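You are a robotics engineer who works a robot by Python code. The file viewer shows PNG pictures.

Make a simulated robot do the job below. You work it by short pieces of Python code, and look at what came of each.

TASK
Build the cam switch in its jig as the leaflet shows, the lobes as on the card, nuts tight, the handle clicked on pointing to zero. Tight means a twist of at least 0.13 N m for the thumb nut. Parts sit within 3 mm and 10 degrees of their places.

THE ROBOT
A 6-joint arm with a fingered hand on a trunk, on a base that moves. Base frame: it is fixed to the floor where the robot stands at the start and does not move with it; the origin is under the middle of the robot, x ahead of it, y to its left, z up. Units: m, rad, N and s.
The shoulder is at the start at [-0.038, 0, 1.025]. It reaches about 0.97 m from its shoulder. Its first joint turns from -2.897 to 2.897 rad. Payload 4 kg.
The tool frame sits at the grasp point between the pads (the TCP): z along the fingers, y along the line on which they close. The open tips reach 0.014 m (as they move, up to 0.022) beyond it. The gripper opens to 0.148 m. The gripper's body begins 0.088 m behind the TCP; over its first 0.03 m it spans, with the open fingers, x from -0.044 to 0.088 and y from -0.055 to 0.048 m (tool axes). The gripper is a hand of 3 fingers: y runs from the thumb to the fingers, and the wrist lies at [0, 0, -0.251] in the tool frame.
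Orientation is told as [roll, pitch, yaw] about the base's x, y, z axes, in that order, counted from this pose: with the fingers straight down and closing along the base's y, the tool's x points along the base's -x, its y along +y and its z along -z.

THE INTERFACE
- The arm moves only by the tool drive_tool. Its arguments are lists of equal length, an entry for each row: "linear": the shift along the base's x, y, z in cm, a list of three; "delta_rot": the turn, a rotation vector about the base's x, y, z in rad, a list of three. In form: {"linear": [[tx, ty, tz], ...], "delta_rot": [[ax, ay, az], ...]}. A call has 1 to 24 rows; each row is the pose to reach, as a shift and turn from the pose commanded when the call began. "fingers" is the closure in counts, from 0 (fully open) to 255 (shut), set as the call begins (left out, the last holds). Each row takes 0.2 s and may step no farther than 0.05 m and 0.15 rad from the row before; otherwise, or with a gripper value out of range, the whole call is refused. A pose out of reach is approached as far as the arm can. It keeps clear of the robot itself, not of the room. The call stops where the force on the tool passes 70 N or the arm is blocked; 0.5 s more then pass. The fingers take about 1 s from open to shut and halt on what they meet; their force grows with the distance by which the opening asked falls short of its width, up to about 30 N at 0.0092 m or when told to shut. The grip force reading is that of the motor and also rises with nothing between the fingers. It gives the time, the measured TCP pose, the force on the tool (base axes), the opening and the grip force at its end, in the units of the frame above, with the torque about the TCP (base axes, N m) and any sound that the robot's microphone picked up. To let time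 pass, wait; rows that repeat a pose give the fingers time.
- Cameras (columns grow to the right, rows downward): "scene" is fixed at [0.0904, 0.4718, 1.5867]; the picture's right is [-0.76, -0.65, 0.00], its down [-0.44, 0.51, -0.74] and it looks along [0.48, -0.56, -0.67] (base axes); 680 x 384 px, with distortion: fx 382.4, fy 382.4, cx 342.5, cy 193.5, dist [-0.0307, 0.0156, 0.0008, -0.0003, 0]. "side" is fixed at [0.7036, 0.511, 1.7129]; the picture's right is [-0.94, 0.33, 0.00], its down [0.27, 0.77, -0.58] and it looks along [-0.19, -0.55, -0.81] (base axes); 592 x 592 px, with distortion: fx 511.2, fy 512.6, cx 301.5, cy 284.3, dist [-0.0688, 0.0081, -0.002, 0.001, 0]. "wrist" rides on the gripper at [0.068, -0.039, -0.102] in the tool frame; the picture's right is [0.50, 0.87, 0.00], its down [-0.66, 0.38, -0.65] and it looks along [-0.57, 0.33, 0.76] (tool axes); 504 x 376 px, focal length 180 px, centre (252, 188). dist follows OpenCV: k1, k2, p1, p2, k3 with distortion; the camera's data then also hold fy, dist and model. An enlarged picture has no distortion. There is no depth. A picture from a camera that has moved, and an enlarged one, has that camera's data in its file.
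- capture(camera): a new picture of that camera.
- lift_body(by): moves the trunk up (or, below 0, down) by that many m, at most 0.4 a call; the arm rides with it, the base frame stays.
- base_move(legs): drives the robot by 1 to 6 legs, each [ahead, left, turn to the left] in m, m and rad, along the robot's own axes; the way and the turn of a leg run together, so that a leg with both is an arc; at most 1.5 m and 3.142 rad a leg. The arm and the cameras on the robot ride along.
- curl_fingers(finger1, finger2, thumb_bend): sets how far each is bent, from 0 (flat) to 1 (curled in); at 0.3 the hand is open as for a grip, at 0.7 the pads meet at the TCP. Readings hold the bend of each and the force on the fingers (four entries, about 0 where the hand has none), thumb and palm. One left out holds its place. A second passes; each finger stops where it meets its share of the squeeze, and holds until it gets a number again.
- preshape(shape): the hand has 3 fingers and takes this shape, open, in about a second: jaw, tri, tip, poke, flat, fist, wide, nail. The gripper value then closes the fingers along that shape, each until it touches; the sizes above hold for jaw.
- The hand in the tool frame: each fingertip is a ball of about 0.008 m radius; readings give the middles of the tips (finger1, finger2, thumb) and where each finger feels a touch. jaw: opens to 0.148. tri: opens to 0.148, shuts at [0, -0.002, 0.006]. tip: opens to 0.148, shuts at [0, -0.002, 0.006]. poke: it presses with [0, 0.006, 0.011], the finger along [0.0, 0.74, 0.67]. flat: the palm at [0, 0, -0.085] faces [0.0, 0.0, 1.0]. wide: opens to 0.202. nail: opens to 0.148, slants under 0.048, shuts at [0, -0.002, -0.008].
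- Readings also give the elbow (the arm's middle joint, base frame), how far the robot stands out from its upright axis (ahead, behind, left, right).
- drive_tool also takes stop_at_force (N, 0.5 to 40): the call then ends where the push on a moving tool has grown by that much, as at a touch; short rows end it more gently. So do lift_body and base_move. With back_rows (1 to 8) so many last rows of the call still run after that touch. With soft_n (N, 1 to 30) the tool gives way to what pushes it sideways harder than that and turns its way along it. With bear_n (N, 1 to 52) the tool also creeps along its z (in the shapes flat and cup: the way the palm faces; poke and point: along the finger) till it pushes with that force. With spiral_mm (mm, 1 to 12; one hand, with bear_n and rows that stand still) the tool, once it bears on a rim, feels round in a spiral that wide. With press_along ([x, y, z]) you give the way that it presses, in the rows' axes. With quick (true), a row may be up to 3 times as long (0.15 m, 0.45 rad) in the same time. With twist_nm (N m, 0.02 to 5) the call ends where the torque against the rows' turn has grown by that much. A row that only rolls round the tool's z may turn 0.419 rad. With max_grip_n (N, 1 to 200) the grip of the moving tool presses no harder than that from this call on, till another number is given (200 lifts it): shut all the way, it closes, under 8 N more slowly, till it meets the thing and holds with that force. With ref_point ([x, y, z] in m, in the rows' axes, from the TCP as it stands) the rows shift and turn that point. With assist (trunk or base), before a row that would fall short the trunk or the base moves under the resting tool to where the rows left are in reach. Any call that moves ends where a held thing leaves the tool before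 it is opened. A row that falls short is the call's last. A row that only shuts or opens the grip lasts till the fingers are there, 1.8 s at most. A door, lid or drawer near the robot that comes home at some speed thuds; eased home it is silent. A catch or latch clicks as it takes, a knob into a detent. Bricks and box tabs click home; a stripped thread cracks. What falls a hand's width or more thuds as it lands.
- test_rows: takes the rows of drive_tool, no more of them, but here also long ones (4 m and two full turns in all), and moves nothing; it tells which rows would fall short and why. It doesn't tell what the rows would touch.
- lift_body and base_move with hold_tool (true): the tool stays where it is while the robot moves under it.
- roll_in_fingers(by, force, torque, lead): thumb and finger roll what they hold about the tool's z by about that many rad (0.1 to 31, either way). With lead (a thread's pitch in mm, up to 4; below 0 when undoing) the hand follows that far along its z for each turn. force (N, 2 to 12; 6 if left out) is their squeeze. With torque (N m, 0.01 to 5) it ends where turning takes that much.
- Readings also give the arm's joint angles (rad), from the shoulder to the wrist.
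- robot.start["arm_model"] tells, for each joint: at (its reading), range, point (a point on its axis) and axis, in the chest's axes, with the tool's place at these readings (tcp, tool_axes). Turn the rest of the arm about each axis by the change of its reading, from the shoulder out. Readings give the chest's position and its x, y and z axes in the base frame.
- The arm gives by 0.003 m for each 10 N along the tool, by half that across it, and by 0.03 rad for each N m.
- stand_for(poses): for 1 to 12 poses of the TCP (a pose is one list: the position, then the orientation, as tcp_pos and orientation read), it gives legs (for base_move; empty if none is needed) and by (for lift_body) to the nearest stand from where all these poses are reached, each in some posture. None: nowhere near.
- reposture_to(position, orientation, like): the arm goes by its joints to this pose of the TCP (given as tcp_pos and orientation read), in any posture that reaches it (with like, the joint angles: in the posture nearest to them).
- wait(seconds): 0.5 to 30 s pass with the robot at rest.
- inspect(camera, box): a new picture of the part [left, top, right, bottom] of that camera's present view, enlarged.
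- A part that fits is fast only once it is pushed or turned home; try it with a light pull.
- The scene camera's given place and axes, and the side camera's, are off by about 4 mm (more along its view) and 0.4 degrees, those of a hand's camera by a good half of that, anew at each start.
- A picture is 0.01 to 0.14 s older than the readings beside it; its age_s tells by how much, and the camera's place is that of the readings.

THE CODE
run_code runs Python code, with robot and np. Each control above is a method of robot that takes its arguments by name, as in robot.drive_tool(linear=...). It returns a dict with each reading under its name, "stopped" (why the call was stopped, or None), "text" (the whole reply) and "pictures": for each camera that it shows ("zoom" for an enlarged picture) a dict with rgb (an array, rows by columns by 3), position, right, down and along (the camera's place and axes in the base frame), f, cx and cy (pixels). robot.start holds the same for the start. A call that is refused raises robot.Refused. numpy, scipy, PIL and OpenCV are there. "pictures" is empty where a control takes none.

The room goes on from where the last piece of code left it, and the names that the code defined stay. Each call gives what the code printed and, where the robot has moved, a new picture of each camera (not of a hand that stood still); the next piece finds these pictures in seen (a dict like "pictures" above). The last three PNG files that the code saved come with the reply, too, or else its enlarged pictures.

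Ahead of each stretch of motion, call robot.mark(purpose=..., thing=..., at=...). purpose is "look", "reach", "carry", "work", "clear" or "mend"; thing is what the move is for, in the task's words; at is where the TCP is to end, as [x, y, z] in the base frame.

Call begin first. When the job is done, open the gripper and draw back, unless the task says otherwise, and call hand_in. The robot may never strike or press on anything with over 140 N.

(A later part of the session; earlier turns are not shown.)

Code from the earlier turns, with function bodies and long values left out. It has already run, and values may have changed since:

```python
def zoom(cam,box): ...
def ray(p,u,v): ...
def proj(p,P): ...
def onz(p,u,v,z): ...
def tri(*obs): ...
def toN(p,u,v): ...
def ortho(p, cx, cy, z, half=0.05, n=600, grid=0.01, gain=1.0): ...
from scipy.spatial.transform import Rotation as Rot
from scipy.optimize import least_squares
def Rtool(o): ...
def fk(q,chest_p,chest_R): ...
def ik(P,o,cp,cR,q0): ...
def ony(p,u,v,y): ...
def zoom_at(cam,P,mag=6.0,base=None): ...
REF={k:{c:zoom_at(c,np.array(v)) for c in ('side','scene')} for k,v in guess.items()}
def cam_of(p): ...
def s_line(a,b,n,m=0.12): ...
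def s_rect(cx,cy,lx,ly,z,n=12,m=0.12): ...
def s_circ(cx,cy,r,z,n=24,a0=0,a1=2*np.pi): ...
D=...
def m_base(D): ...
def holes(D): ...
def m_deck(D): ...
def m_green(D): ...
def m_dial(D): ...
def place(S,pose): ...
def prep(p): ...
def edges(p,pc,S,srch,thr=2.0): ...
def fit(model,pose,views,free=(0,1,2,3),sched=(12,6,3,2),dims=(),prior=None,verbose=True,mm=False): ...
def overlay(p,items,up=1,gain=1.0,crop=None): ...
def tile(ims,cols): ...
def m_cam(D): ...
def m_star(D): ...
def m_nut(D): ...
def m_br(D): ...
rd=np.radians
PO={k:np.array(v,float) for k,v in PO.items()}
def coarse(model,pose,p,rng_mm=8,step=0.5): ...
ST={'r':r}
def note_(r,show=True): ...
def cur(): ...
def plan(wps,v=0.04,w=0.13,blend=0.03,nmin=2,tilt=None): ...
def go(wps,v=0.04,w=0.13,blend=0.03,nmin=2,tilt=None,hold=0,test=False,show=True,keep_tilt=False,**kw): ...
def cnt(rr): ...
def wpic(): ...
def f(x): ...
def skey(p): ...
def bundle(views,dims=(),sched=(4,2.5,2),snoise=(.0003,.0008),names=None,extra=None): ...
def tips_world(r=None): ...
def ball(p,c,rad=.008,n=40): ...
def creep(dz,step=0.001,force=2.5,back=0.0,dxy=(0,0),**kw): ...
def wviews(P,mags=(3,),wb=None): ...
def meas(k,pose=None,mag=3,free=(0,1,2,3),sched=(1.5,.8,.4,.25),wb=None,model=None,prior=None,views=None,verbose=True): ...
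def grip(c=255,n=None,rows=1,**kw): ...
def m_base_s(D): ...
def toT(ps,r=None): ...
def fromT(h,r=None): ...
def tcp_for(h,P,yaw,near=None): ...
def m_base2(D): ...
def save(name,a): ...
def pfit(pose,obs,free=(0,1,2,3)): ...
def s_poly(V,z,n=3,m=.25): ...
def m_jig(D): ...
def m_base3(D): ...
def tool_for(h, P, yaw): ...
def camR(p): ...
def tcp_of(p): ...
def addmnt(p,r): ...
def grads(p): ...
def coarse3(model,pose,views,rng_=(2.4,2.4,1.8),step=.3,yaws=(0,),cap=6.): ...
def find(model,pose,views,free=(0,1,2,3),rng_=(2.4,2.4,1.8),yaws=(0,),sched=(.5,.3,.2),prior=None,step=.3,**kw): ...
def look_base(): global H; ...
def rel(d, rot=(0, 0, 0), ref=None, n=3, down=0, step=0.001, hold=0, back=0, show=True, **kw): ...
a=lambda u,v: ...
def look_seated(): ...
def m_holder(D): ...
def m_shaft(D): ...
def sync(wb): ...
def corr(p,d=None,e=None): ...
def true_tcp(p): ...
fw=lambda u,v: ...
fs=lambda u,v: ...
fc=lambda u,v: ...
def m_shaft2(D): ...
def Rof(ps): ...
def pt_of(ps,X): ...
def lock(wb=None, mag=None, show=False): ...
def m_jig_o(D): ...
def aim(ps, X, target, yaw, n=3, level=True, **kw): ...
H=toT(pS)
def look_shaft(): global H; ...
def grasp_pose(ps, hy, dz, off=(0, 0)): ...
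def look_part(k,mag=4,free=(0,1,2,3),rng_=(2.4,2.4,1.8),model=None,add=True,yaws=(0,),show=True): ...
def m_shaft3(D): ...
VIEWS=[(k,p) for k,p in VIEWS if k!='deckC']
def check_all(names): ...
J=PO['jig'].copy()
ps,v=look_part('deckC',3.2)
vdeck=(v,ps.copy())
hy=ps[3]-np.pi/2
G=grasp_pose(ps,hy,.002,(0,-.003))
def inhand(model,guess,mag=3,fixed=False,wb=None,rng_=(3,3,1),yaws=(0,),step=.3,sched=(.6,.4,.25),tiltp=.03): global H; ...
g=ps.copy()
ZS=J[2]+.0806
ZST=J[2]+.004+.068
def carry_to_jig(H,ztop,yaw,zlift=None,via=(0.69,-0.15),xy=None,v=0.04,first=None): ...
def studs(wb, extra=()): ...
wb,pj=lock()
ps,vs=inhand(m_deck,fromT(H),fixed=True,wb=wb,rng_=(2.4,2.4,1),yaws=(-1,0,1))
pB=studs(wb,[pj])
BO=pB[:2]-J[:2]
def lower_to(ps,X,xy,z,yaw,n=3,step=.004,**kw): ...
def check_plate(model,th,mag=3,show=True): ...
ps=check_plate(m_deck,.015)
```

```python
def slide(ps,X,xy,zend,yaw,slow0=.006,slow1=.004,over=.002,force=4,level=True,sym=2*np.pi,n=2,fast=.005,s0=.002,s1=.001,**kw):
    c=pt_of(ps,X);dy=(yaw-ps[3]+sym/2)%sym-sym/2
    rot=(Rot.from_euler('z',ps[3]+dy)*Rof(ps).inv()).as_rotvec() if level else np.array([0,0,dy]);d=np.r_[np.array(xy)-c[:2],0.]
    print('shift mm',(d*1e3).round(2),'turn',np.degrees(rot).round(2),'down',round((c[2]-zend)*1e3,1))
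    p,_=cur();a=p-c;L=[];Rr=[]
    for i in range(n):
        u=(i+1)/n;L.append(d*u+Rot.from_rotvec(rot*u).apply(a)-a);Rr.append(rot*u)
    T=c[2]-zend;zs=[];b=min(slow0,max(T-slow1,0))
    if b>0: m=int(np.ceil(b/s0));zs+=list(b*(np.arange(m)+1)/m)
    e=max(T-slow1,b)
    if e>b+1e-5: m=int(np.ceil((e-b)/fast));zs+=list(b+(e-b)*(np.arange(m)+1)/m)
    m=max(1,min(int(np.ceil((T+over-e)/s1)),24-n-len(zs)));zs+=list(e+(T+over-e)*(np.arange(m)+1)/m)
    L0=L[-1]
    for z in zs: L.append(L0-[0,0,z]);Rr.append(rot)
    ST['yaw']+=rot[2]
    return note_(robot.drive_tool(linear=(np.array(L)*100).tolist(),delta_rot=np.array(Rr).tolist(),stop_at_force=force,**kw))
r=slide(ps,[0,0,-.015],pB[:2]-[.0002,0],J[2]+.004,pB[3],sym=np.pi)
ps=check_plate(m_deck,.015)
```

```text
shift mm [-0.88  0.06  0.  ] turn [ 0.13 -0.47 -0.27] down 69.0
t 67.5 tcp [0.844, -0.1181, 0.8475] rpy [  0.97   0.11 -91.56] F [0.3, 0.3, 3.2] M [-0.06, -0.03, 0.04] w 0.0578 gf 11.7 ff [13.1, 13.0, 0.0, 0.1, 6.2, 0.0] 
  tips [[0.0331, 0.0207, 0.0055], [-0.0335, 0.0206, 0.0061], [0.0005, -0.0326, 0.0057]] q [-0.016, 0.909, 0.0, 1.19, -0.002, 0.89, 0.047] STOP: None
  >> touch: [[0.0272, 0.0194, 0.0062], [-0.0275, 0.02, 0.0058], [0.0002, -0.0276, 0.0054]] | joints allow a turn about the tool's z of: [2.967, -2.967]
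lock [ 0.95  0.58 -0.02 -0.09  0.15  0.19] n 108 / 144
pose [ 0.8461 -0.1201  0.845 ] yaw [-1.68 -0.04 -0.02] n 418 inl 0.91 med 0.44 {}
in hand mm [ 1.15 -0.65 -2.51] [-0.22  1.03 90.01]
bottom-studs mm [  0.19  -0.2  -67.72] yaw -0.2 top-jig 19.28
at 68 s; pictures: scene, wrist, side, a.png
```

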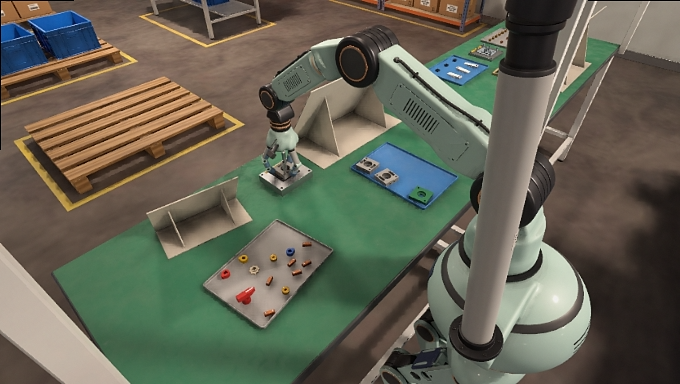

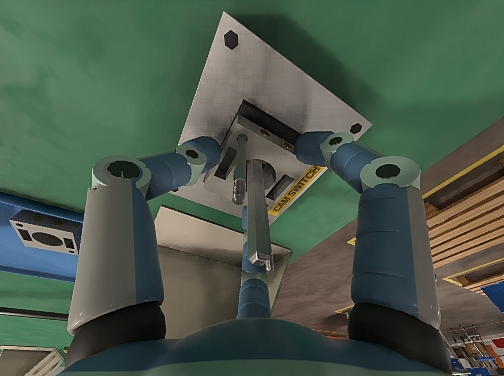

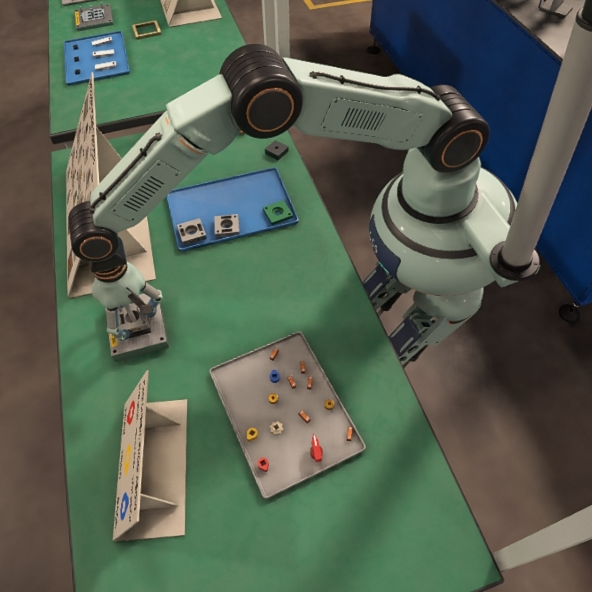

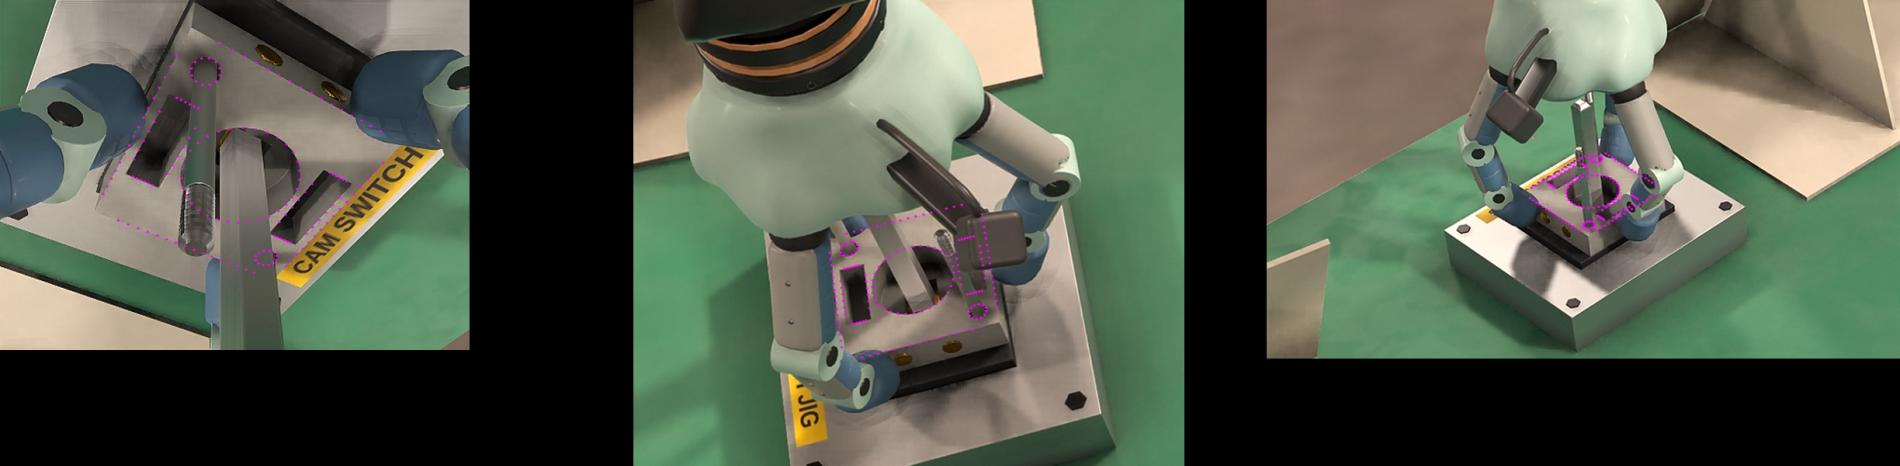

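```python
PD={1:ps.copy()}
pt_=zoom('side',[200,320,380,505]);pc_=zoom('scene',[195,210,345,335])
save('a.png',ortho(corr(pt_),0.60,0.14,0.8125,0.16,1400,0.02,1.2))
v,pd_=vdeck
D.update(cd=.012,sd=.011,dq=.012)
def m_in(D): return np.vstack([s_circ(0,0,D['cr'],-D['cd'],40),s_rect(0,0,D['dq'],D['dq'],-D['cd'],8)])
_,dd=fit(m_in,pd_,[v],free=(),sched=(1.5,.8,.4),mm=True,dims=('cd','dq'))
vv=[p for k,p in VIEWS if k=='deckA']
save('b.png',tile([overlay(v,[place(m_in(dd),pd_),place(s_rect(.021,0,.009,.025,-.011),pd_),place(s_rect(-.021,0,.009,.025,-.011),pd_)],1.8,1.6),overlay(vv[0],[place(s_rect(.021,0,.009,.025,-.011),PO['deckA']),place(s_rect(-.021,0,.009,.025,-.011),PO['deckA'])],4,1.6,700)],2))
```

```text
pose [ 0.6264 -0.4419  0.8194] yaw [52.55] n 55 inl 0.87 med 0.5 {'cd': np.float64(0.0115), 'dq': np.float64(0.01257)}
at 68 s; pictures: a.png, b.png
```

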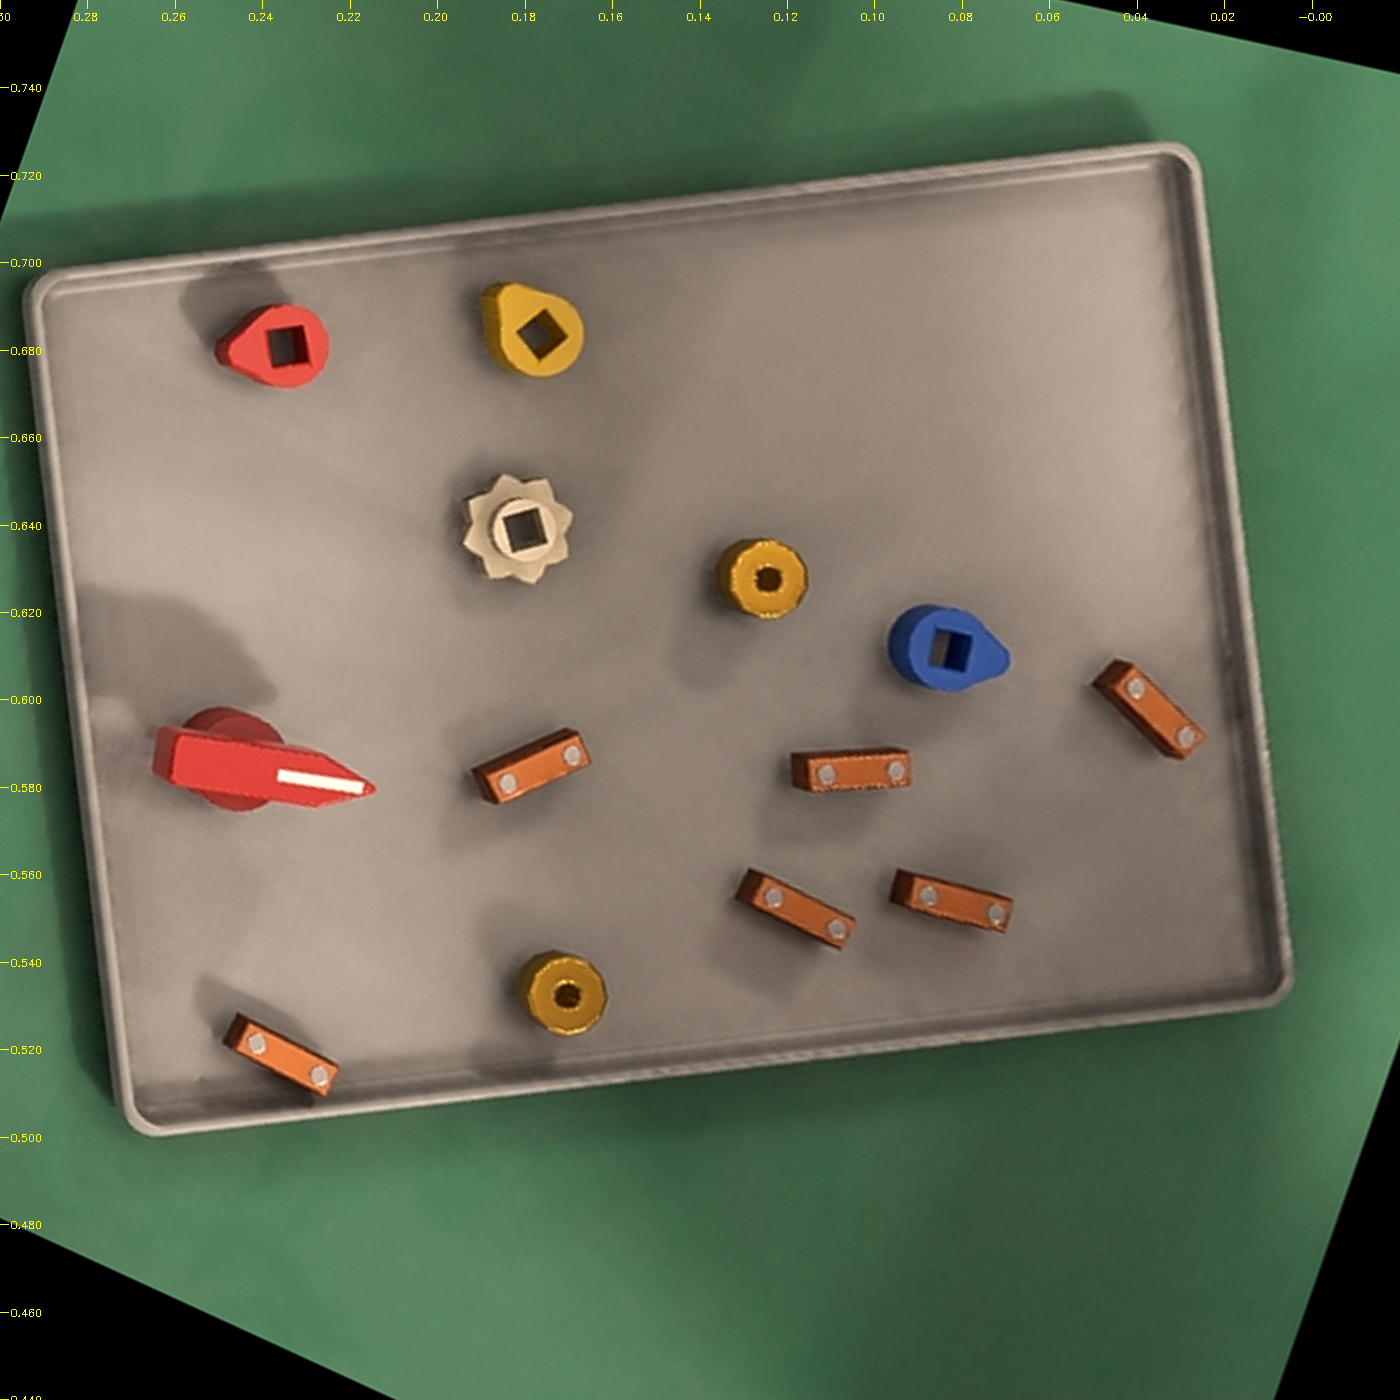

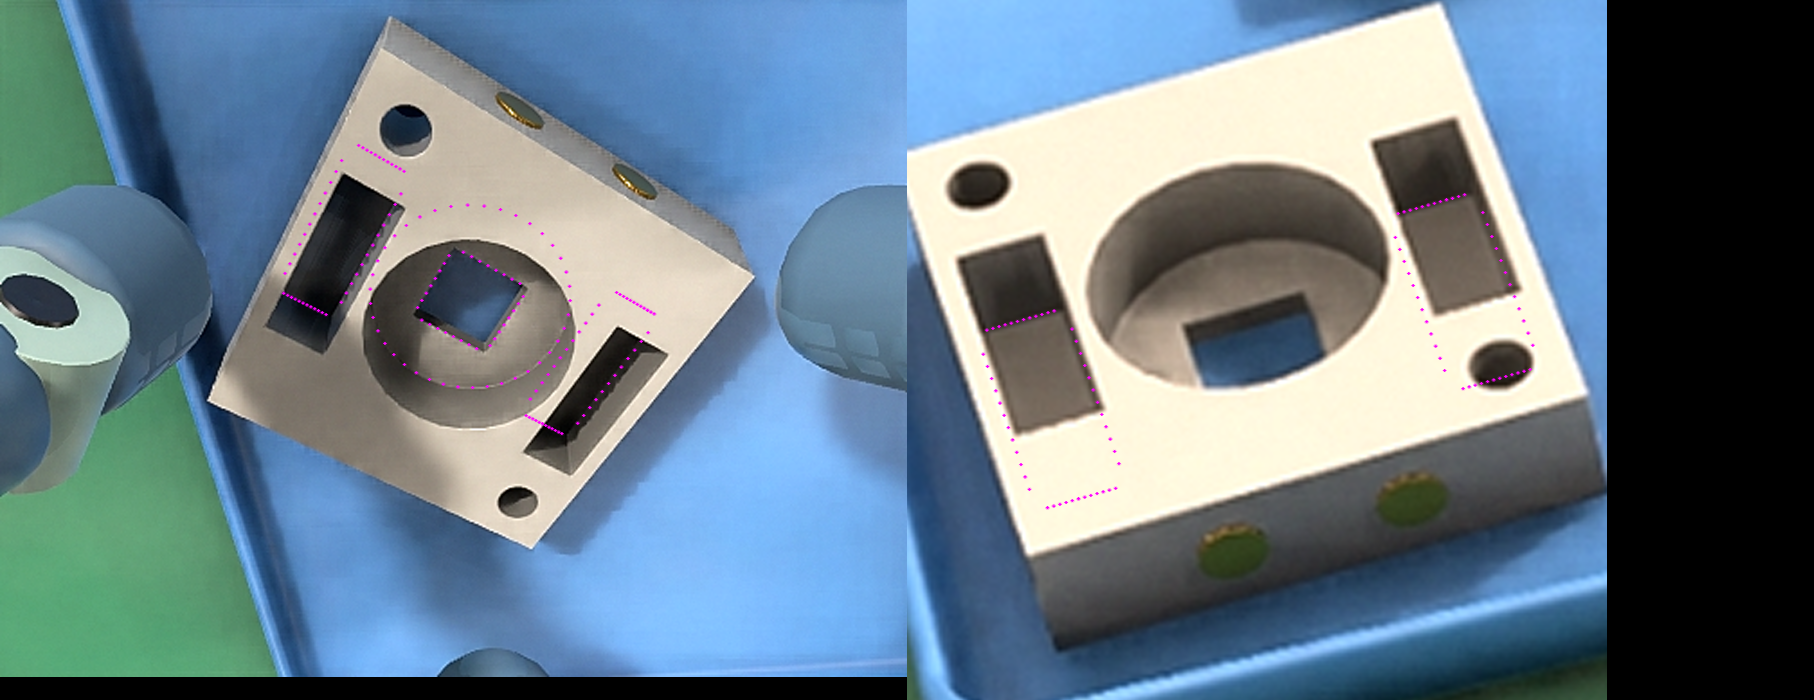

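```python
ims=[]
for z in (0.808,0.810,0.812):
    ims+=[ortho(corr(REF['red'][c]),0.68,0.255,z,0.04,420,0.01,1.3) for c in('side','scene')]+[ortho(corr(REF['br6'][c]),0.52,0.245,z,0.04,420,0.01,1.3) for c in('side','scene')]
save('a.png',tile(ims,4))
ims=[]
for z in (0.828,0.832,0.836):
    ims+=[ortho(corr(REF['handle'][c]),0.585,0.243,z,0.04,420,0.01,1.3) for c in('side','scene')]
save('b.png',tile(ims,4))
```

```text
at 68 s; pictures: a.png, b.png
```

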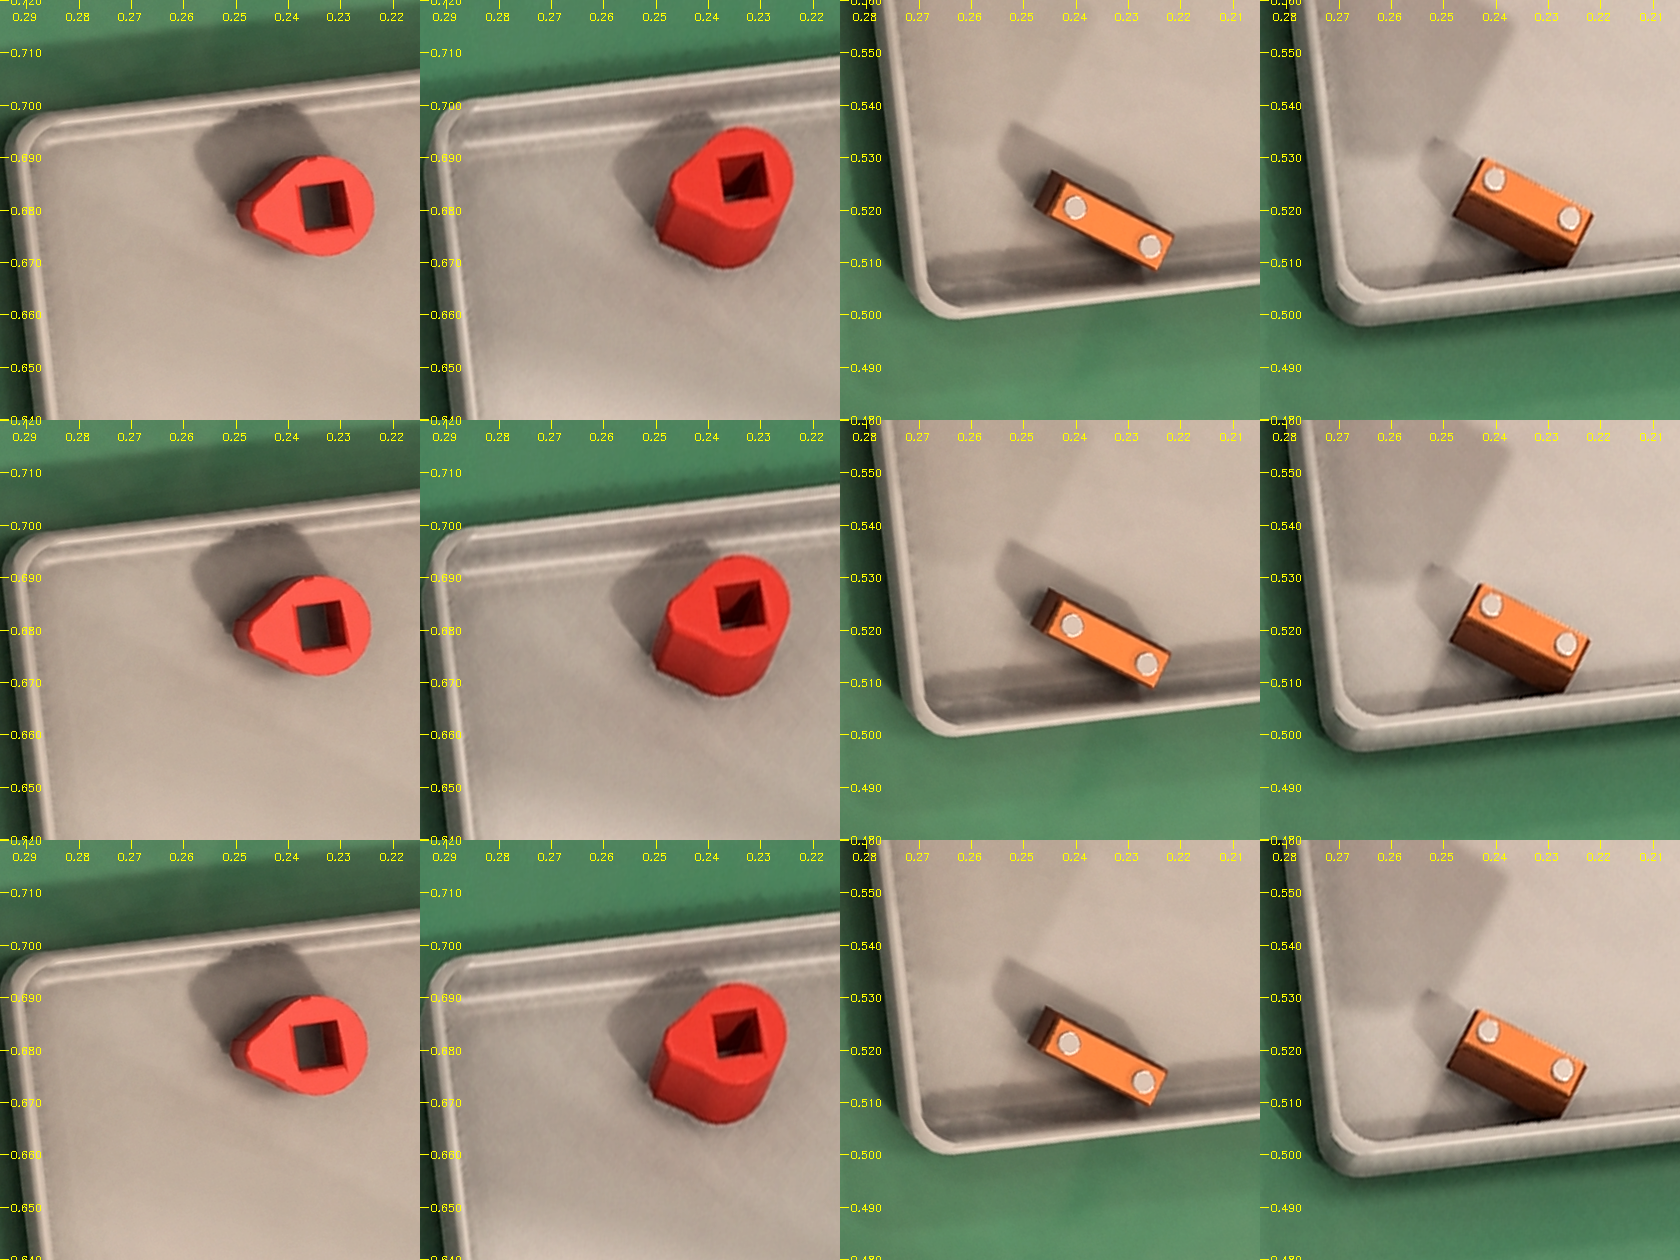

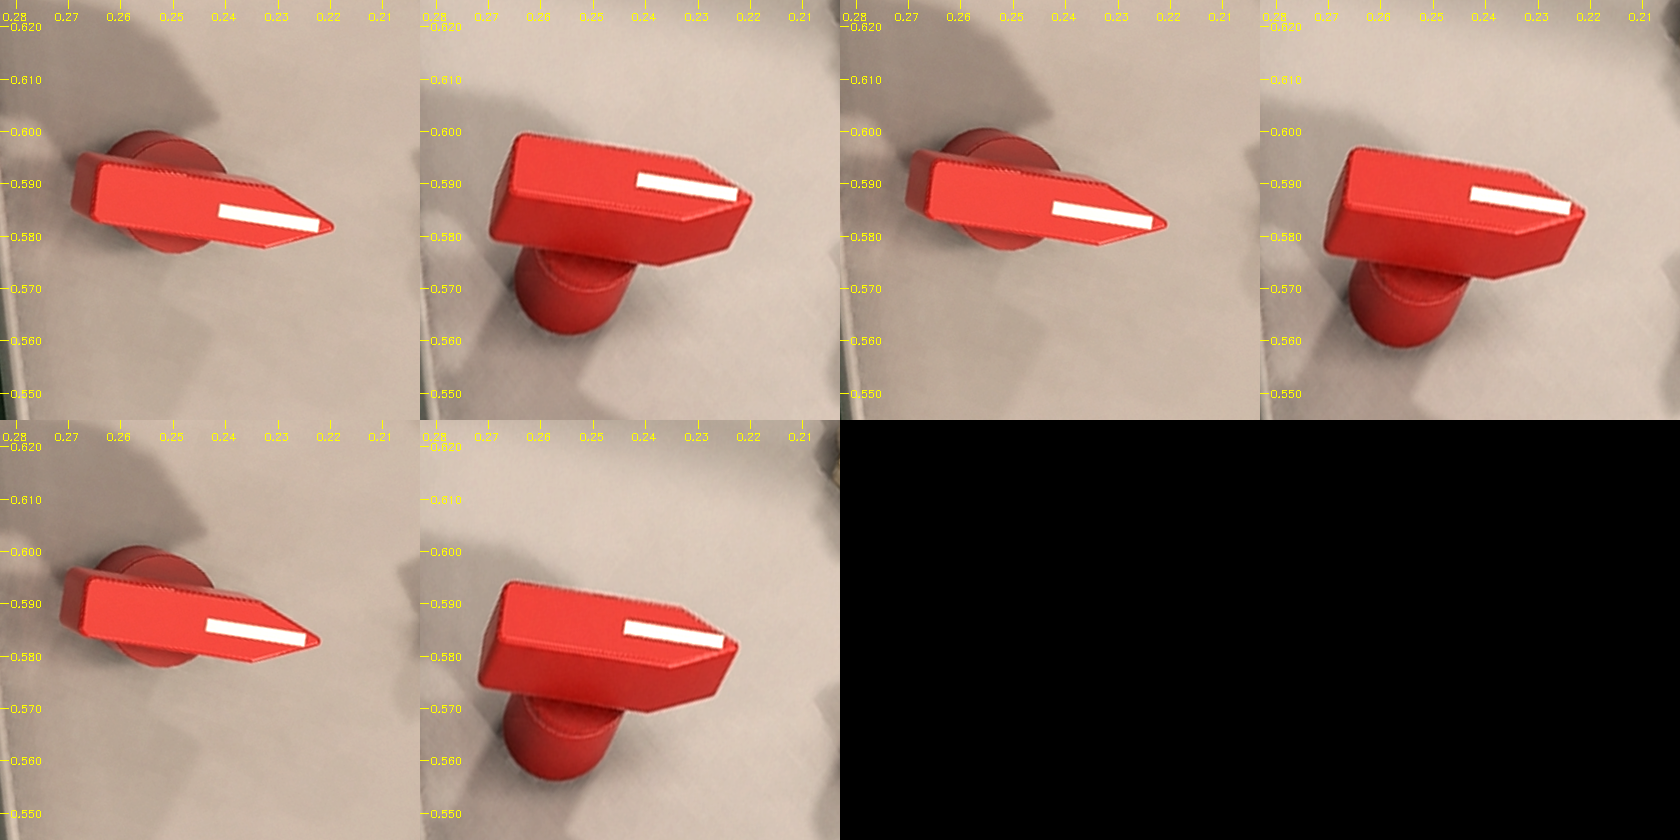

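```python
ZF=0.804
def sd_poly(P,V):
    P=np.atleast_2d(P);A=V;B=np.roll(V,-1,0);E=B-A;W=P[:,None]-A[None]
    t=np.clip((W*E).sum(-1)/(E*E).sum(-1),0,1);d=np.linalg.norm(W-t[...,None]*E,axis=-1).min(1)
    c=((A[:,1]>P[:,None,1])!=(B[:,1]>P[:,None,1]))&(P[:,None,0]<A[:,0]+E[:,0]*(P[:,None,1]-A[:,1])/(E[:,1]+1e-15))
    return np.where(c.sum(1)%2==1,-d,d)
def tf2(V,ps): c,s=np.cos(ps[3]),np.sin(ps[3]);return V@np.array([[c,s],[-s,c]])+ps[:2]
def circV(r,n=16): a=np.arange(n)*2*np.pi/n;return np.c_[r*np.cos(a),r*np.sin(a)]
def rectV(a,b): return np.array([[a,b],[-a,b],[-a,-b],[a,-b]])/2
a_=rd(np.linspace(48,312,23));CAMV=np.vstack([[[.014,0],[.0136,.0017]],np.c_[.0095*np.cos(a_),.0095*np.sin(a_)],[[.0136,-.0017]]])
SH={'red':CAMV,'yellow':CAMV,'blue':CAMV,'star':circV(.0125),'nut1':circV(.0092),'nut2':circV(.0092),'handle':rectV(.046,.016),'deckA':rectV(.056,.056),'deckB':rectV(.056,.056),'green':rectV(.056,.056)}
for i in range(1,7): SH['br%d'%i]=rectV(.008,.024)
PO['handle']=np.array([.587,.2445,.836,rd(-98)])
TRAY=np.array([[.6965,.2905],[.7262,.0270],[.5305,.0058],[.5013,.2695]]);BTRAY=np.array([[.7215,-.2920],[.7165,-.4840],[.4335,-.4780],[.4385,-.2860]])
def finger_pts(c,az,r,zb):
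    th=rd(35+(.050-r)*500);th2=rd((.050-r)*900);d=np.array([np.cos(az),np.sin(az),0]);u=d*np.sin(th)+[0,0,np.cos(th)];u2=d*np.sin(th2)+[0,0,np.cos(th2)]
    b=np.r_[c,zb]+d*r;P=[b+u*t for t in np.linspace(.002,.018,7)];P+=[P[-1]+u2*t for t in (.008,.016,.025)]
    return np.array(P),np.array([.0102]*7+[.009]*3)
def clear(P,R,obs):
    m=(1,None)
    for name,V,zt,inside in obs:
        d=sd_poly(P[:,:2],V)
        if inside: d=np.maximum(abs(d-.0012)-.0012,0)   # rim wall round the polygon
        dz=P[:,2]-zt;x=(np.hypot(np.maximum(d,0),np.maximum(dz,0))+np.minimum(np.maximum(d,dz),0)-R).min()
        if x<m[0]: m=(x,name)
    return m
GONE=set()
def tray_obs(skip,near=None):
    o=[(k,tf2(SH[k],PO[k]),PO[k][2],False) for k in SH if k not in GONE and k!=skip and (near is None or np.linalg.norm(PO[k][:2]-near)<.085)]
    return o+[('rim',TRAY,.812,True),('brim',BTRAY,.812,True)]
JOBS=[('stud1',circV(.0025)+[.021,-.021],1.,False),('stud2',circV(.0025)+[-.021,.021],1.,False),('shaft',rectV(.008,.008),1.,False)]
def contact(V,c,az,rad=.007):
    d=np.array([np.cos(az),np.sin(az)]);rs=np.arange(.06,.004,-.0002);s=sd_poly(c+rs[:,None]*d,V);i=np.argmax(s<rad)
    if s[i]>=rad: return None
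    b=c+rs[i]*d;g=np.array([sd_poly(b+e*2e-4,V)[0]-sd_poly(b-e*2e-4,V)[0] for e in np.eye(2)]);g/=np.linalg.norm(g)
    return rs[i],np.degrees(np.arcsin(d[0]*g[1]-d[1]*g[0]))
def search_cam(k,tyaw,dzb=.0015):
    out=[];ps=PO[k];obs=tray_obs(k,ps[:2])
    for y in rd(np.arange(0,120,4)):
        for cx in np.arange(-.004,.0061,.002):
            for cy in np.arange(-.006,.0061,.002):
                c=np.array([cx,cy]);C=[contact(SH[k],c,y+i*2*np.pi/3) for i in range(3)]
                if any(x is None for x in C) or max(abs(x[1]) for x in C)>24 or min(x[0] for x in C)<.011: continue
                ro=max(x[0] for x in C)+.003;cj=tf2(c[None],np.array([0,0,0,tyaw]))[0];ct=tf2(c[None],ps)[0]
                j=min(clear(*finger_pts(cj,tyaw+y+i*2*np.pi/3,C[i][0],0),JOBS[:2])[0] for i in range(3))
                if j<0: continue
                t=min(clear(*finger_pts(ct,ps[3]+y+i*2*np.pi/3,C[i][0]+.003,ps[2]-dzb),obs) for i in range(3))
                t2=min(clear(*finger_pts(ct,ps[3]+y+i*2*np.pi/3,ro,ps[2]-dzb),obs) for i in range(3))
                out.append((round(min(j,t[0])*1e3,1),round(np.degrees(y)),(c*1e3).round().tolist(),'jig %.1f tray %.1f %s, all at ro %.1f'%(j*1e3,t[0]*1e3,t[1],t2[0]*1e3),[(round(x[0]*1e3,1),round(x[1])) for x in C]))
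    out.sort(key=lambda x:-x[0]);return out
for k,ty in (('red',0),('yellow',np.pi/2),('blue',np.pi)):
    o_=search_cam(k,ty);print(k)
    for x in o_[:6]: print('  ',x)
    for x in sorted([x for x in o_ if x[0]>.5],key=lambda x:max(abs(c[1]) for c in x[4]))[:3]: print('  *',x)
```

```text
red
   (np.float64(1.1), 100, [-4.0, 4.0], 'jig 1.1 tray 1.2 rim, all at ro -3.9', [(np.float64(11.4), 14), (np.float64(14.8), -22), (np.float64(25.4), -5)])
   (np.float64(0.8), 92, [4.0, 4.0], 'jig 1.4 tray 0.8 rim, all at ro 0.8', [(np.float64(12.0), -14), (np.float64(21.8), -2), (np.float64(18.0), 4)])
   (np.float64(0.8), 96, [-2.0, 4.0], 'jig 0.8 tray 1.6 rim, all at ro -1.6', [(np.float64(12.0), 6), (np.float64(16.4), -18), (np.float64(23.4), -9)])
   (np.float64(0.8), 96, [0.0, 4.0], 'jig 1.6 tray 0.8 rim, all at ro -0.6', [(np.float64(12.4), -3), (np.float64(18.4), -11), (np.float64(21.6), -3)])
   (np.float64(0.6), 88, [6.0, 4.0], 'jig 0.6 tray 1.7 rim, all at ro 1.6', [(np.float64(11.0), -22), (np.float64(23.6), 0), (np.float64(16.4), 7)])
   (np.float64(0.5), 92, [2.0, 4.0], 'jig 0.5 tray 1.5 rim, all at ro 1.5', [(np.float64(12.4), -7), (np.float64(20.0), -8), (np.float64(19.8), -3)])
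  * (np.float64(0.8), 96, [0.0, 4.0], 'jig 1.6 tray 0.8 rim, all at ro -0.6', [(np.float64(12.4), -3), (np.float64(18.4), -11), (np.float64(21.6), -3)])
  * (np.float64(0.8), 92, [4.0, 4.0], 'jig 1.4 tray 0.8 rim, all at ro 0.8', [(np.float64(12.0), -14), (np.float64(21.8), -2), (np.float64(18.0), 4)])
  * (np.float64(0.8), 96, [-2.0, 4.0], 'jig 0.8 tray 1.6 rim, all at ro -1.6', [(np.float64(12.0), 6), (np.float64(16.4), -18), (np.float64(23.4), -9)])
yellow
   (np.float64(-0.4), 24, [-2.0, -4.0], 'jig 0.8 tray -0.4 rim, all at ro -3.5', [(np.float64(23.4), 9), (np.float64(16.4), 18), (np.float64(12.0), -6)])
   (np.float64(-0.4), 28, [2.0, -4.0], 'jig 0.5 tray -0.4 rim, all at ro -0.7', [(np.float64(19.8), 3), (np.float64(20.0), 8), (np.float64(12.4), 7)])
   (np.float64(-0.7), 20, [-4.0, -2.0], 'jig 0.4 tray -0.7 star, all at ro -6.5', [(np.float64(24.2), 22), (np.float64(14.0), 13), (np.float64(13.2), -14)])
   (np.float64(-1.0), 20, [-2.0, -2.0], 'jig 1.1 tray -1.0 star, all at ro -4.9', [(np.float64(22.6), 16), (np.float64(15.8), 10), (np.float64(14.0), -3)])
   (np.float64(-1.0), 24, [2.0, -2.0], 'jig 0.6 tray -1.0 star, all at ro -1.0', [(np.float64(18.8), 11), (np.float64(19.2), 4), (np.float64(14.4), 6)])
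   (np.float64(-1.0), 32, [6.0, -4.0], 'jig 0.6 tray -1.0 rim, all at ro -6.5', [(np.float64(16.4), -7), (np.float64(23.6), 0), (np.float64(11.0), 22)])
blue
   (np.float64(2.4), 96, [2.0, 4.0], 'jig 2.4 tray 2.6 br1, all at ro 2.5', [(np.float64(12.4), -6), (np.float64(20.2), -6), (np.float64(19.8), 4)])
   (np.float64(2.4), 100, [2.0, 2.0], 'jig 2.4 tray 2.4 br1, all at ro 2.3', [(np.float64(14.6), -10), (np.float64(19.2), 2), (np.float64(19.0), -4)])
   (np.float64(2.2), 96, [6.0, 2.0], 'jig 2.2 tray 2.5 br1, all at ro 1.0', [(np.float64(13.8), -20), (np.float64(22.2), 6), (np.float64(15.4), 2)])
   (np.float64(2.2), 100, [-2.0, 4.0], 'jig 3.0 tray 2.2 br1, all at ro 2.2', [(np.float64(12.0), 2), (np.float64(16.8), -15), (np.float64(23.6), 0)])
   (np.float64(1.9), 96, [4.0, 4.0], 'jig 3.2 tray 1.9 br1, all at ro 0.7', [(np.float64(12.2), -18), (np.float64(22.0), -6), (np.float64(17.8), 10)])
   (np.float64(1.8), 100, [0.0, 2.0], 'jig 1.8 tray 3.0 br1, all at ro 3.0', [(np.float64(14.4), 2), (np.float64(17.6), -7), (np.float64(20.8), -10)])
  * (np.float64(1.3), 104, [0.0, 2.0], 'jig 3.1 tray 1.3 br1, all at ro 1.3', [(np.float64(14.4), -2), (np.float64(17.6), -2), (np.float64(21.0), -2)])
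  * (np.float64(2.4), 96, [2.0, 4.0], 'jig 2.4 tray 2.6 br1, all at ro 2.5', [(np.float64(12.4), -6), (np.float64(20.2), -6), (np.float64(19.8), 4)])
  * (np.float64(0.8), 104, [2.0, 2.0], 'jig 4.2 tray 0.8 br1, all at ro 0.7', [(np.float64(14.8), -9), (np.float64(19.2), -2), (np.float64(19.0), 2)])
at 68 s; pictures: none, as the robot has not moved
```

```python
BRV=rectV(.008,.024)
def equal_grasp(V,y,rad=.0075,c0=(0,0)):
    def f(x): return np.array([sd_poly(x[:2]+x[2]*np.array([np.cos(y+i*2*np.pi/3),np.sin(y+i*2*np.pi/3)]),V)[0]-rad for i in range(3)])*1e3
    s=least_squares(f,[*c0,.02],x_scale=1e-3,diff_step=None);return s.x[:2],s.x[2],np.abs(s.fun).max()
for yd in list(range(-24,25,4))+[30,45,60,75,90]:
    y=rd(yd)
    for rad in (.0062,):
        c,rr,e=equal_grasp(BRV,y,rad,(0.002,0));C=[contact(BRV,c,y+i*2*np.pi/3,rad) for i in range(3)]
        cl=[clear(*finger_pts(c+[.021,0],y+i*2*np.pi/3,rr,0),[o])[0]*1e3 for i in range(3) for o in (JOBS[0],JOBS[2])]
        print(yd,(c*1e3).round(1),round(rr*1e3,1),round(e,2),[round(x[1]) for x in C if x],'stud/shaft per finger',np.round(cl,1))
```

```text
-24 [-0.6  6.4] 11.8 0.0 [24, -6, -36] stud/shaft per finger [12.2 18.5 28.2 11.6  9.9 -8.9]
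-20 [-1.   6.4] 12.0 0.0 [20, -10, -40] stud/shaft per finger [12.9 18.5 28.2 10.6  9.  -7.7]
-16 [-1.5  6.4] 12.1 0.0 [16, -10, -44] stud/shaft per finger [13.7 18.6 28.4  9.7  8.  -6.9]
-12 [-1.9  6.2] 12.4 0.0 [12, -2, -48] stud/shaft per finger [14.3 18.6 28.3  8.7  6.9 -5.7]
-8 [-2.4  5.6] 12.7 0.0 [8, 9, -52] stud/shaft per finger [14.6 18.6 27.9  7.3  5.6 -4.6]
-4 [-2.9  4.4] 13.1 0.0 [4, 22, -56] stud/shaft per finger [14.4 18.6 27.   5.4  3.9 -3.2]
0 [-3.4  0. ] 13.6 0.0 [0, 60, -60] stud/shaft per finger [11.4 18.6 23.2  0.8  0.8  0.8]
4 [-2.9 -4.4] 13.1 0.0 [-4, 56, -22] stud/shaft per finger [ 8.6 18.6 18.2 -3.2 -2.8  5.4]
8 [-2.4 -5.6] 12.7 0.0 [-8, 52, -9] stud/shaft per finger [ 8.4 18.6 16.3 -4.6 -4.6  7.3]
12 [-1.9 -6.2] 12.4 0.0 [-12, 48, 2] stud/shaft per finger [ 8.6 18.6 14.9 -5.7 -6.2  8.7]
16 [-1.5 -6.4] 12.1 0.0 [-16, 44, 10] stud/shaft per finger [ 9.2 18.6 14.  -6.9 -7.7  9.7]
20 [-1.  -6.4] 12.0 0.0 [-20, 40, 10] stud/shaft per finger [ 9.8 18.5 13.3 -7.7 -9.1 10.6]
24 [-0.6 -6.4] 11.8 0.0 [-24, 36, 6] stud/shaft per finger [ 10.5  18.5  12.6  -8.9 -10.3  11.6]
30 [-0.  -6.4] 11.8 0.0 [-30, 30, 0] stud/shaft per finger [ 11.6  18.4  11.6 -10.4 -11.7  13. ]
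45 [ 1.6 -6.4] 12.2 0.0 [-45, 15, -8] stud/shaft per finger [ 14.2  18.1   9.  -13.3  -7.3  17. ]
60 [3.4 0. ] 13.6 0.0 [-60, 0, 60] stud/shaft per finger [ 23.2  19.3  11.4 -13.5   0.8  19.3]
75 [1.6 6.4] 12.2 0.0 [8, -15, 45] stud/shaft per finger [ 28.4  17.   13.9 -13.3   7.8  18.1]
90 [0.  6.4] 11.8 0.0 [0, -30, 30] stud/shaft per finger [ 28.1  13.   11.1 -10.4  11.1  18.4]
at 68 s; pictures: none, as the robot has not moved
```

```python
def tray_clear(k,c,hy,rs,zb):
    obs=tray_obs(k,PO[k][:2]);az=[hy+rd(150),hy+rd(30),hy-rd(90)]
    return [(lambda m:(round(m[0]*1e3,1),m[1]))(clear(*finger_pts(c,a,r_,zb),obs)) for a,r_ in zip(az,rs)]
for i in range(1,7):
    k='br%d'%i;ps=PO[k]
    for hy in (ps[3]+np.pi/2,ps[3]-np.pi/2):
        c=ps[:2]+Rot.from_euler('z',hy).apply([0,.003,0])[:2]
        print(k,round(np.degrees(hy)),tray_clear(k,c,hy,(.0205,.0205,.018),ps[2]-.0005))
for k in ('red','yellow','blue','star','nut1','nut2'):
    ps=PO[k];rr={'star':.0185}.get(k,.0205)
    print(k,[(y,min(tray_clear(k,ps[:2],rd(y),(rr,)*3,ps[2]-.001))) for y in range(-60,60,12)])
print({k:PO[k].round(4).tolist() for k in('red','star','nut1','br1')})
```

```text
br1 46 [(np.float64(11.4), 'rim'), (np.float64(-1.0), 'blue'), (np.float64(-0.9), 'rim')]
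br1 -134 [(np.float64(14.1), 'rim'), (np.float64(-7.2), 'rim'), (np.float64(17.5), 'br2')]
br2 76 [(np.float64(0.1), 'rim'), (np.float64(-7.0), 'br4'), (np.float64(7.7), 'br3')]
br2 -104 [(np.float64(-3.4), 'br3'), (np.float64(18.9), 'br1'), (np.float64(2.3), 'rim')]
br3 93 [(np.float64(1.6), 'br2'), (np.float64(-3.0), 'br4'), (np.float64(3.5), 'blue')]
br3 -87 [(np.float64(9.8), 'nut1'), (np.float64(-7.2), 'blue'), (np.float64(1.4), 'br4')]
br4 64 [(np.float64(-0.4), 'rim'), (np.float64(7.1), 'nut2'), (np.float64(-0.8), 'br3')]
br4 -116 [(np.float64(3.4), 'br3'), (np.float64(-9.1), 'br2'), (np.float64(5.2), 'rim')]
br5 114 [(np.float64(16.2), 'br4'), (np.float64(14.4), 'nut2'), (np.float64(10.7), 'star')]
br5 -66 [(np.float64(-5.3), 'handle'), (np.float64(12.6), 'star'), (np.float64(8.7), 'nut2')]
br6 63 [(np.float64(-2.6), 'rim'), (np.float64(0.1), 'rim'), (np.float64(15.9), 'handle')]
br6 -117 [(np.float64(15.7), 'handle'), (np.float64(4.1), 'rim'), (np.float64(-7.2), 'rim')]
red [(-60, (np.float64(-5.1), 'rim')), (-48, (np.float64(-6.7), 'rim')), (-36, (np.float64(-7.2), 'rim')), (-24, (np.float64(-7.2), 'rim')), (-12, (np.float64(-7.2), 'rim')), (0, (np.float64(-6.8), 'rim')), (12, (np.float64(-5.3), 'rim')), (24, (np.float64(-2.9), 'rim')), (36, (np.float64(0.5), 'rim')), (48, (np.float64(-2.7), 'rim'))]
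yellow [(-60, (np.float64(-2.3), 'rim')), (-48, (np.float64(-4.1), 'rim')), (-36, (np.float64(-5.0), 'rim')), (-24, (np.float64(-5.4), 'rim')), (-12, (np.float64(-5.1), 'rim')), (0, (np.float64(-4.2), 'rim')), (12, (np.float64(-2.5), 'rim')), (24, (np.float64(-1.8), 'star')), (36, (np.float64(-1.1), 'star')), (48, (np.float64(0.4), 'rim'))]
blue [(-60, (np.float64(2.2), 'nut1')), (-48, (np.float64(7.3), 'nut1')), (-36, (np.float64(3.9), 'br3')), (-24, (np.float64(-0.6), 'br3')), (-12, (np.float64(-4.1), 'br3')), (0, (np.float64(-6.5), 'br3')), (12, (np.float64(-7.4), 'br3')), (24, (np.float64(-3.8), 'br3')), (36, (np.float64(-1.9), 'nut1')), (48, (np.float64(-1.2), 'nut1'))]
star [(-60, (np.float64(4.1), 'yellow')), (-48, (np.float64(0.0), 'yellow')), (-36, (np.float64(-1.6), 'yellow')), (-24, (np.float64(-0.8), 'yellow')), (-12, (np.float64(2.6), 'yellow')), (0, (np.float64(6.9), 'nut1')), (12, (np.float64(10.9), 'nut1')), (24, (np.float64(10.7), 'br5')), (36, (np.float64(8.3), 'br5')), (48, (np.float64(7.6), 'br5'))]
nut1 [(-60, (np.float64(6.3), 'br3')), (-48, (np.float64(5.5), 'blue')), (-36, (np.float64(1.6), 'blue')), (-24, (np.float64(-0.1), 'blue')), (-12, (np.float64(0.5), 'blue')), (0, (np.float64(3.4), 'blue')), (12, (np.float64(8.0), 'blue')), (24, (np.float64(8.8), 'br3')), (36, (np.float64(5.0), 'br3')), (48, (np.float64(4.6), 'br3'))]
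nut2 [(-60, (np.float64(-5.8), 'rim')), (-48, (np.float64(-5.1), 'rim')), (-36, (np.float64(-3.0), 'rim')), (-24, (np.float64(0.2), 'rim')), (-12, (np.float64(-2.8), 'rim')), (0, (np.float64(-5.0), 'rim')), (12, (np.float64(-5.8), 'rim')), (24, (np.float64(-5.8), 'rim')), (36, (np.float64(-5.8), 'rim')), (48, (np.float64(-5.8), 'rim'))]
{'red': [0.6808, 0.2354, 0.8147, 1.7174], 'star': [0.6387, 0.1806, 0.813, 0.2698], 'nut1': [0.6277, 0.1261, 0.8161, -0.0006], 'br1': [0.5972, 0.0359, 0.8142, -0.7714]}
at 68 s; pictures: none, as the robot has not moved
```

```python
GONE|={'deckC'}
robot.mark(purpose='clear',thing='low deck',at=[0.845,-0.119,0.93])
r=grip(cnt(0.046))
p,o=cur()
r=go([[p[0],p[1],0.928,o[2]]],v=0.035,show=False)
hy=rd(36.6);G=grasp_pose(PO['red'],hy,.0012,(0,0));G[:2]+=[-.001,0]
robot.mark(purpose='reach',thing='red cam',at=G[:3].tolist())
r=go([[p[0]-.02,p[1],0.942,o[2]],[0.70,-0.04,0.94,rd(-40)],[G[0],G[1],0.90,hy],[G[0],G[1],G[2]+.03,hy]],v=0.045,w=.145,blend=[.015,.08,.03],fingers=cnt(0.0205))
r=note_(robot.base_move(legs=[[0.0,-0.125,0.0]],hold_tool=True));print(r['text'][-420:])
ps,v=look_part('red',6)
```

```text
t 68.6 tcp [0.8444, -0.1187, 0.8468] rpy [  0.97   0.11 -91.56] F [-0.9, 0.0, 0.5] M [0.01, 0.01, 0.04] w 0.0769 gf 0.1 ff [0.0, 0.1, 0.1, 0.0, 0.0, 0.0] 
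  tips [[0.0404, 0.0233, 0.0064], [-0.0409, 0.0228, 0.0058], [0.0001, -0.0452, 0.0058]] q [-0.014, 0.911, 0.0, 1.192, 0.0, 0.888, 0.047] STOP: None
  >> mean force: [0.12, -0.02, 1.36] | joints allow a turn about the tool's z of: [2.967, -2.967]
t 74.1 tcp [0.6793, 0.2348, 0.8484] rpy [-0.17  0.06 37.01] F [0.1, -0.2, 0.1] M [0.0, -0.02, 0.0] w 0.0255 gf 0.0 ff [0.1, 0.0, 0.0, 0.0, 0.1, 0.0] 
  tips [[0.018, 0.0095, 0.0073], [-0.0174, 0.0105, 0.0064], [0.0002, -0.0209, 0.0066]] q [-0.651, 0.845, 0.0, 1.388, -0.113, 0.808, -1.485] STOP: None
  >> joints allow a turn about the tool's z of: [4.363, -1.396]
t 77.0 tcp [0.6805, 0.2339, 0.849] rpy [-0.06  0.11 36.67] F [-0.2, 0.1, -0.6] M [0.05, 0.02, 0.02] w 0.0255 gf 0.1 ff [0.0, 0.0, 0.0, 0.1, 0.0, 0.0] 
  tips [[0.018, 0.0095, 0.0073], [-0.0174, 0.0105, 0.0064], [0.0002, -0.0209, 0.0066]] q [-0.796, 1.098, 0.0, 0.867, -0.108, 1.086, -1.368] STOP: None
0073], [-0.0174, 0.0105, 0.0064], [0.0002, -0.0209, 0.0066]]
joint angles: [-0.796, 1.098, 0.0, 0.867, -0.108, 1.086, -1.368]
elbow: [0.463, -0.005, 1.2283]
trunk travel left (down, up): [-0.274, 0.042]
robot x, y, heading: [0.2258, -0.2568, 0.003]
stands out: [0.512, 0.278, 0.549, 0.26]
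chest position: [0.1725, -0.2566, 1.1287]
chest axes: [[0.9911, 0.0034, -0.1329], [-0.0034, 1.0, 0.0001], [0.1329, 0.0003, 0.9911]]
pose [0.683  0.2362 0.8146] yaw [97.85] n 60 inl 0.93 med 0.26 {}
red seen - stored mm [ 2.25  0.82 -0.1 ] tcp(pic) [0.6816 0.2328 0.8491]
at 77 s; pictures: scene, wrist, side, a.png
```

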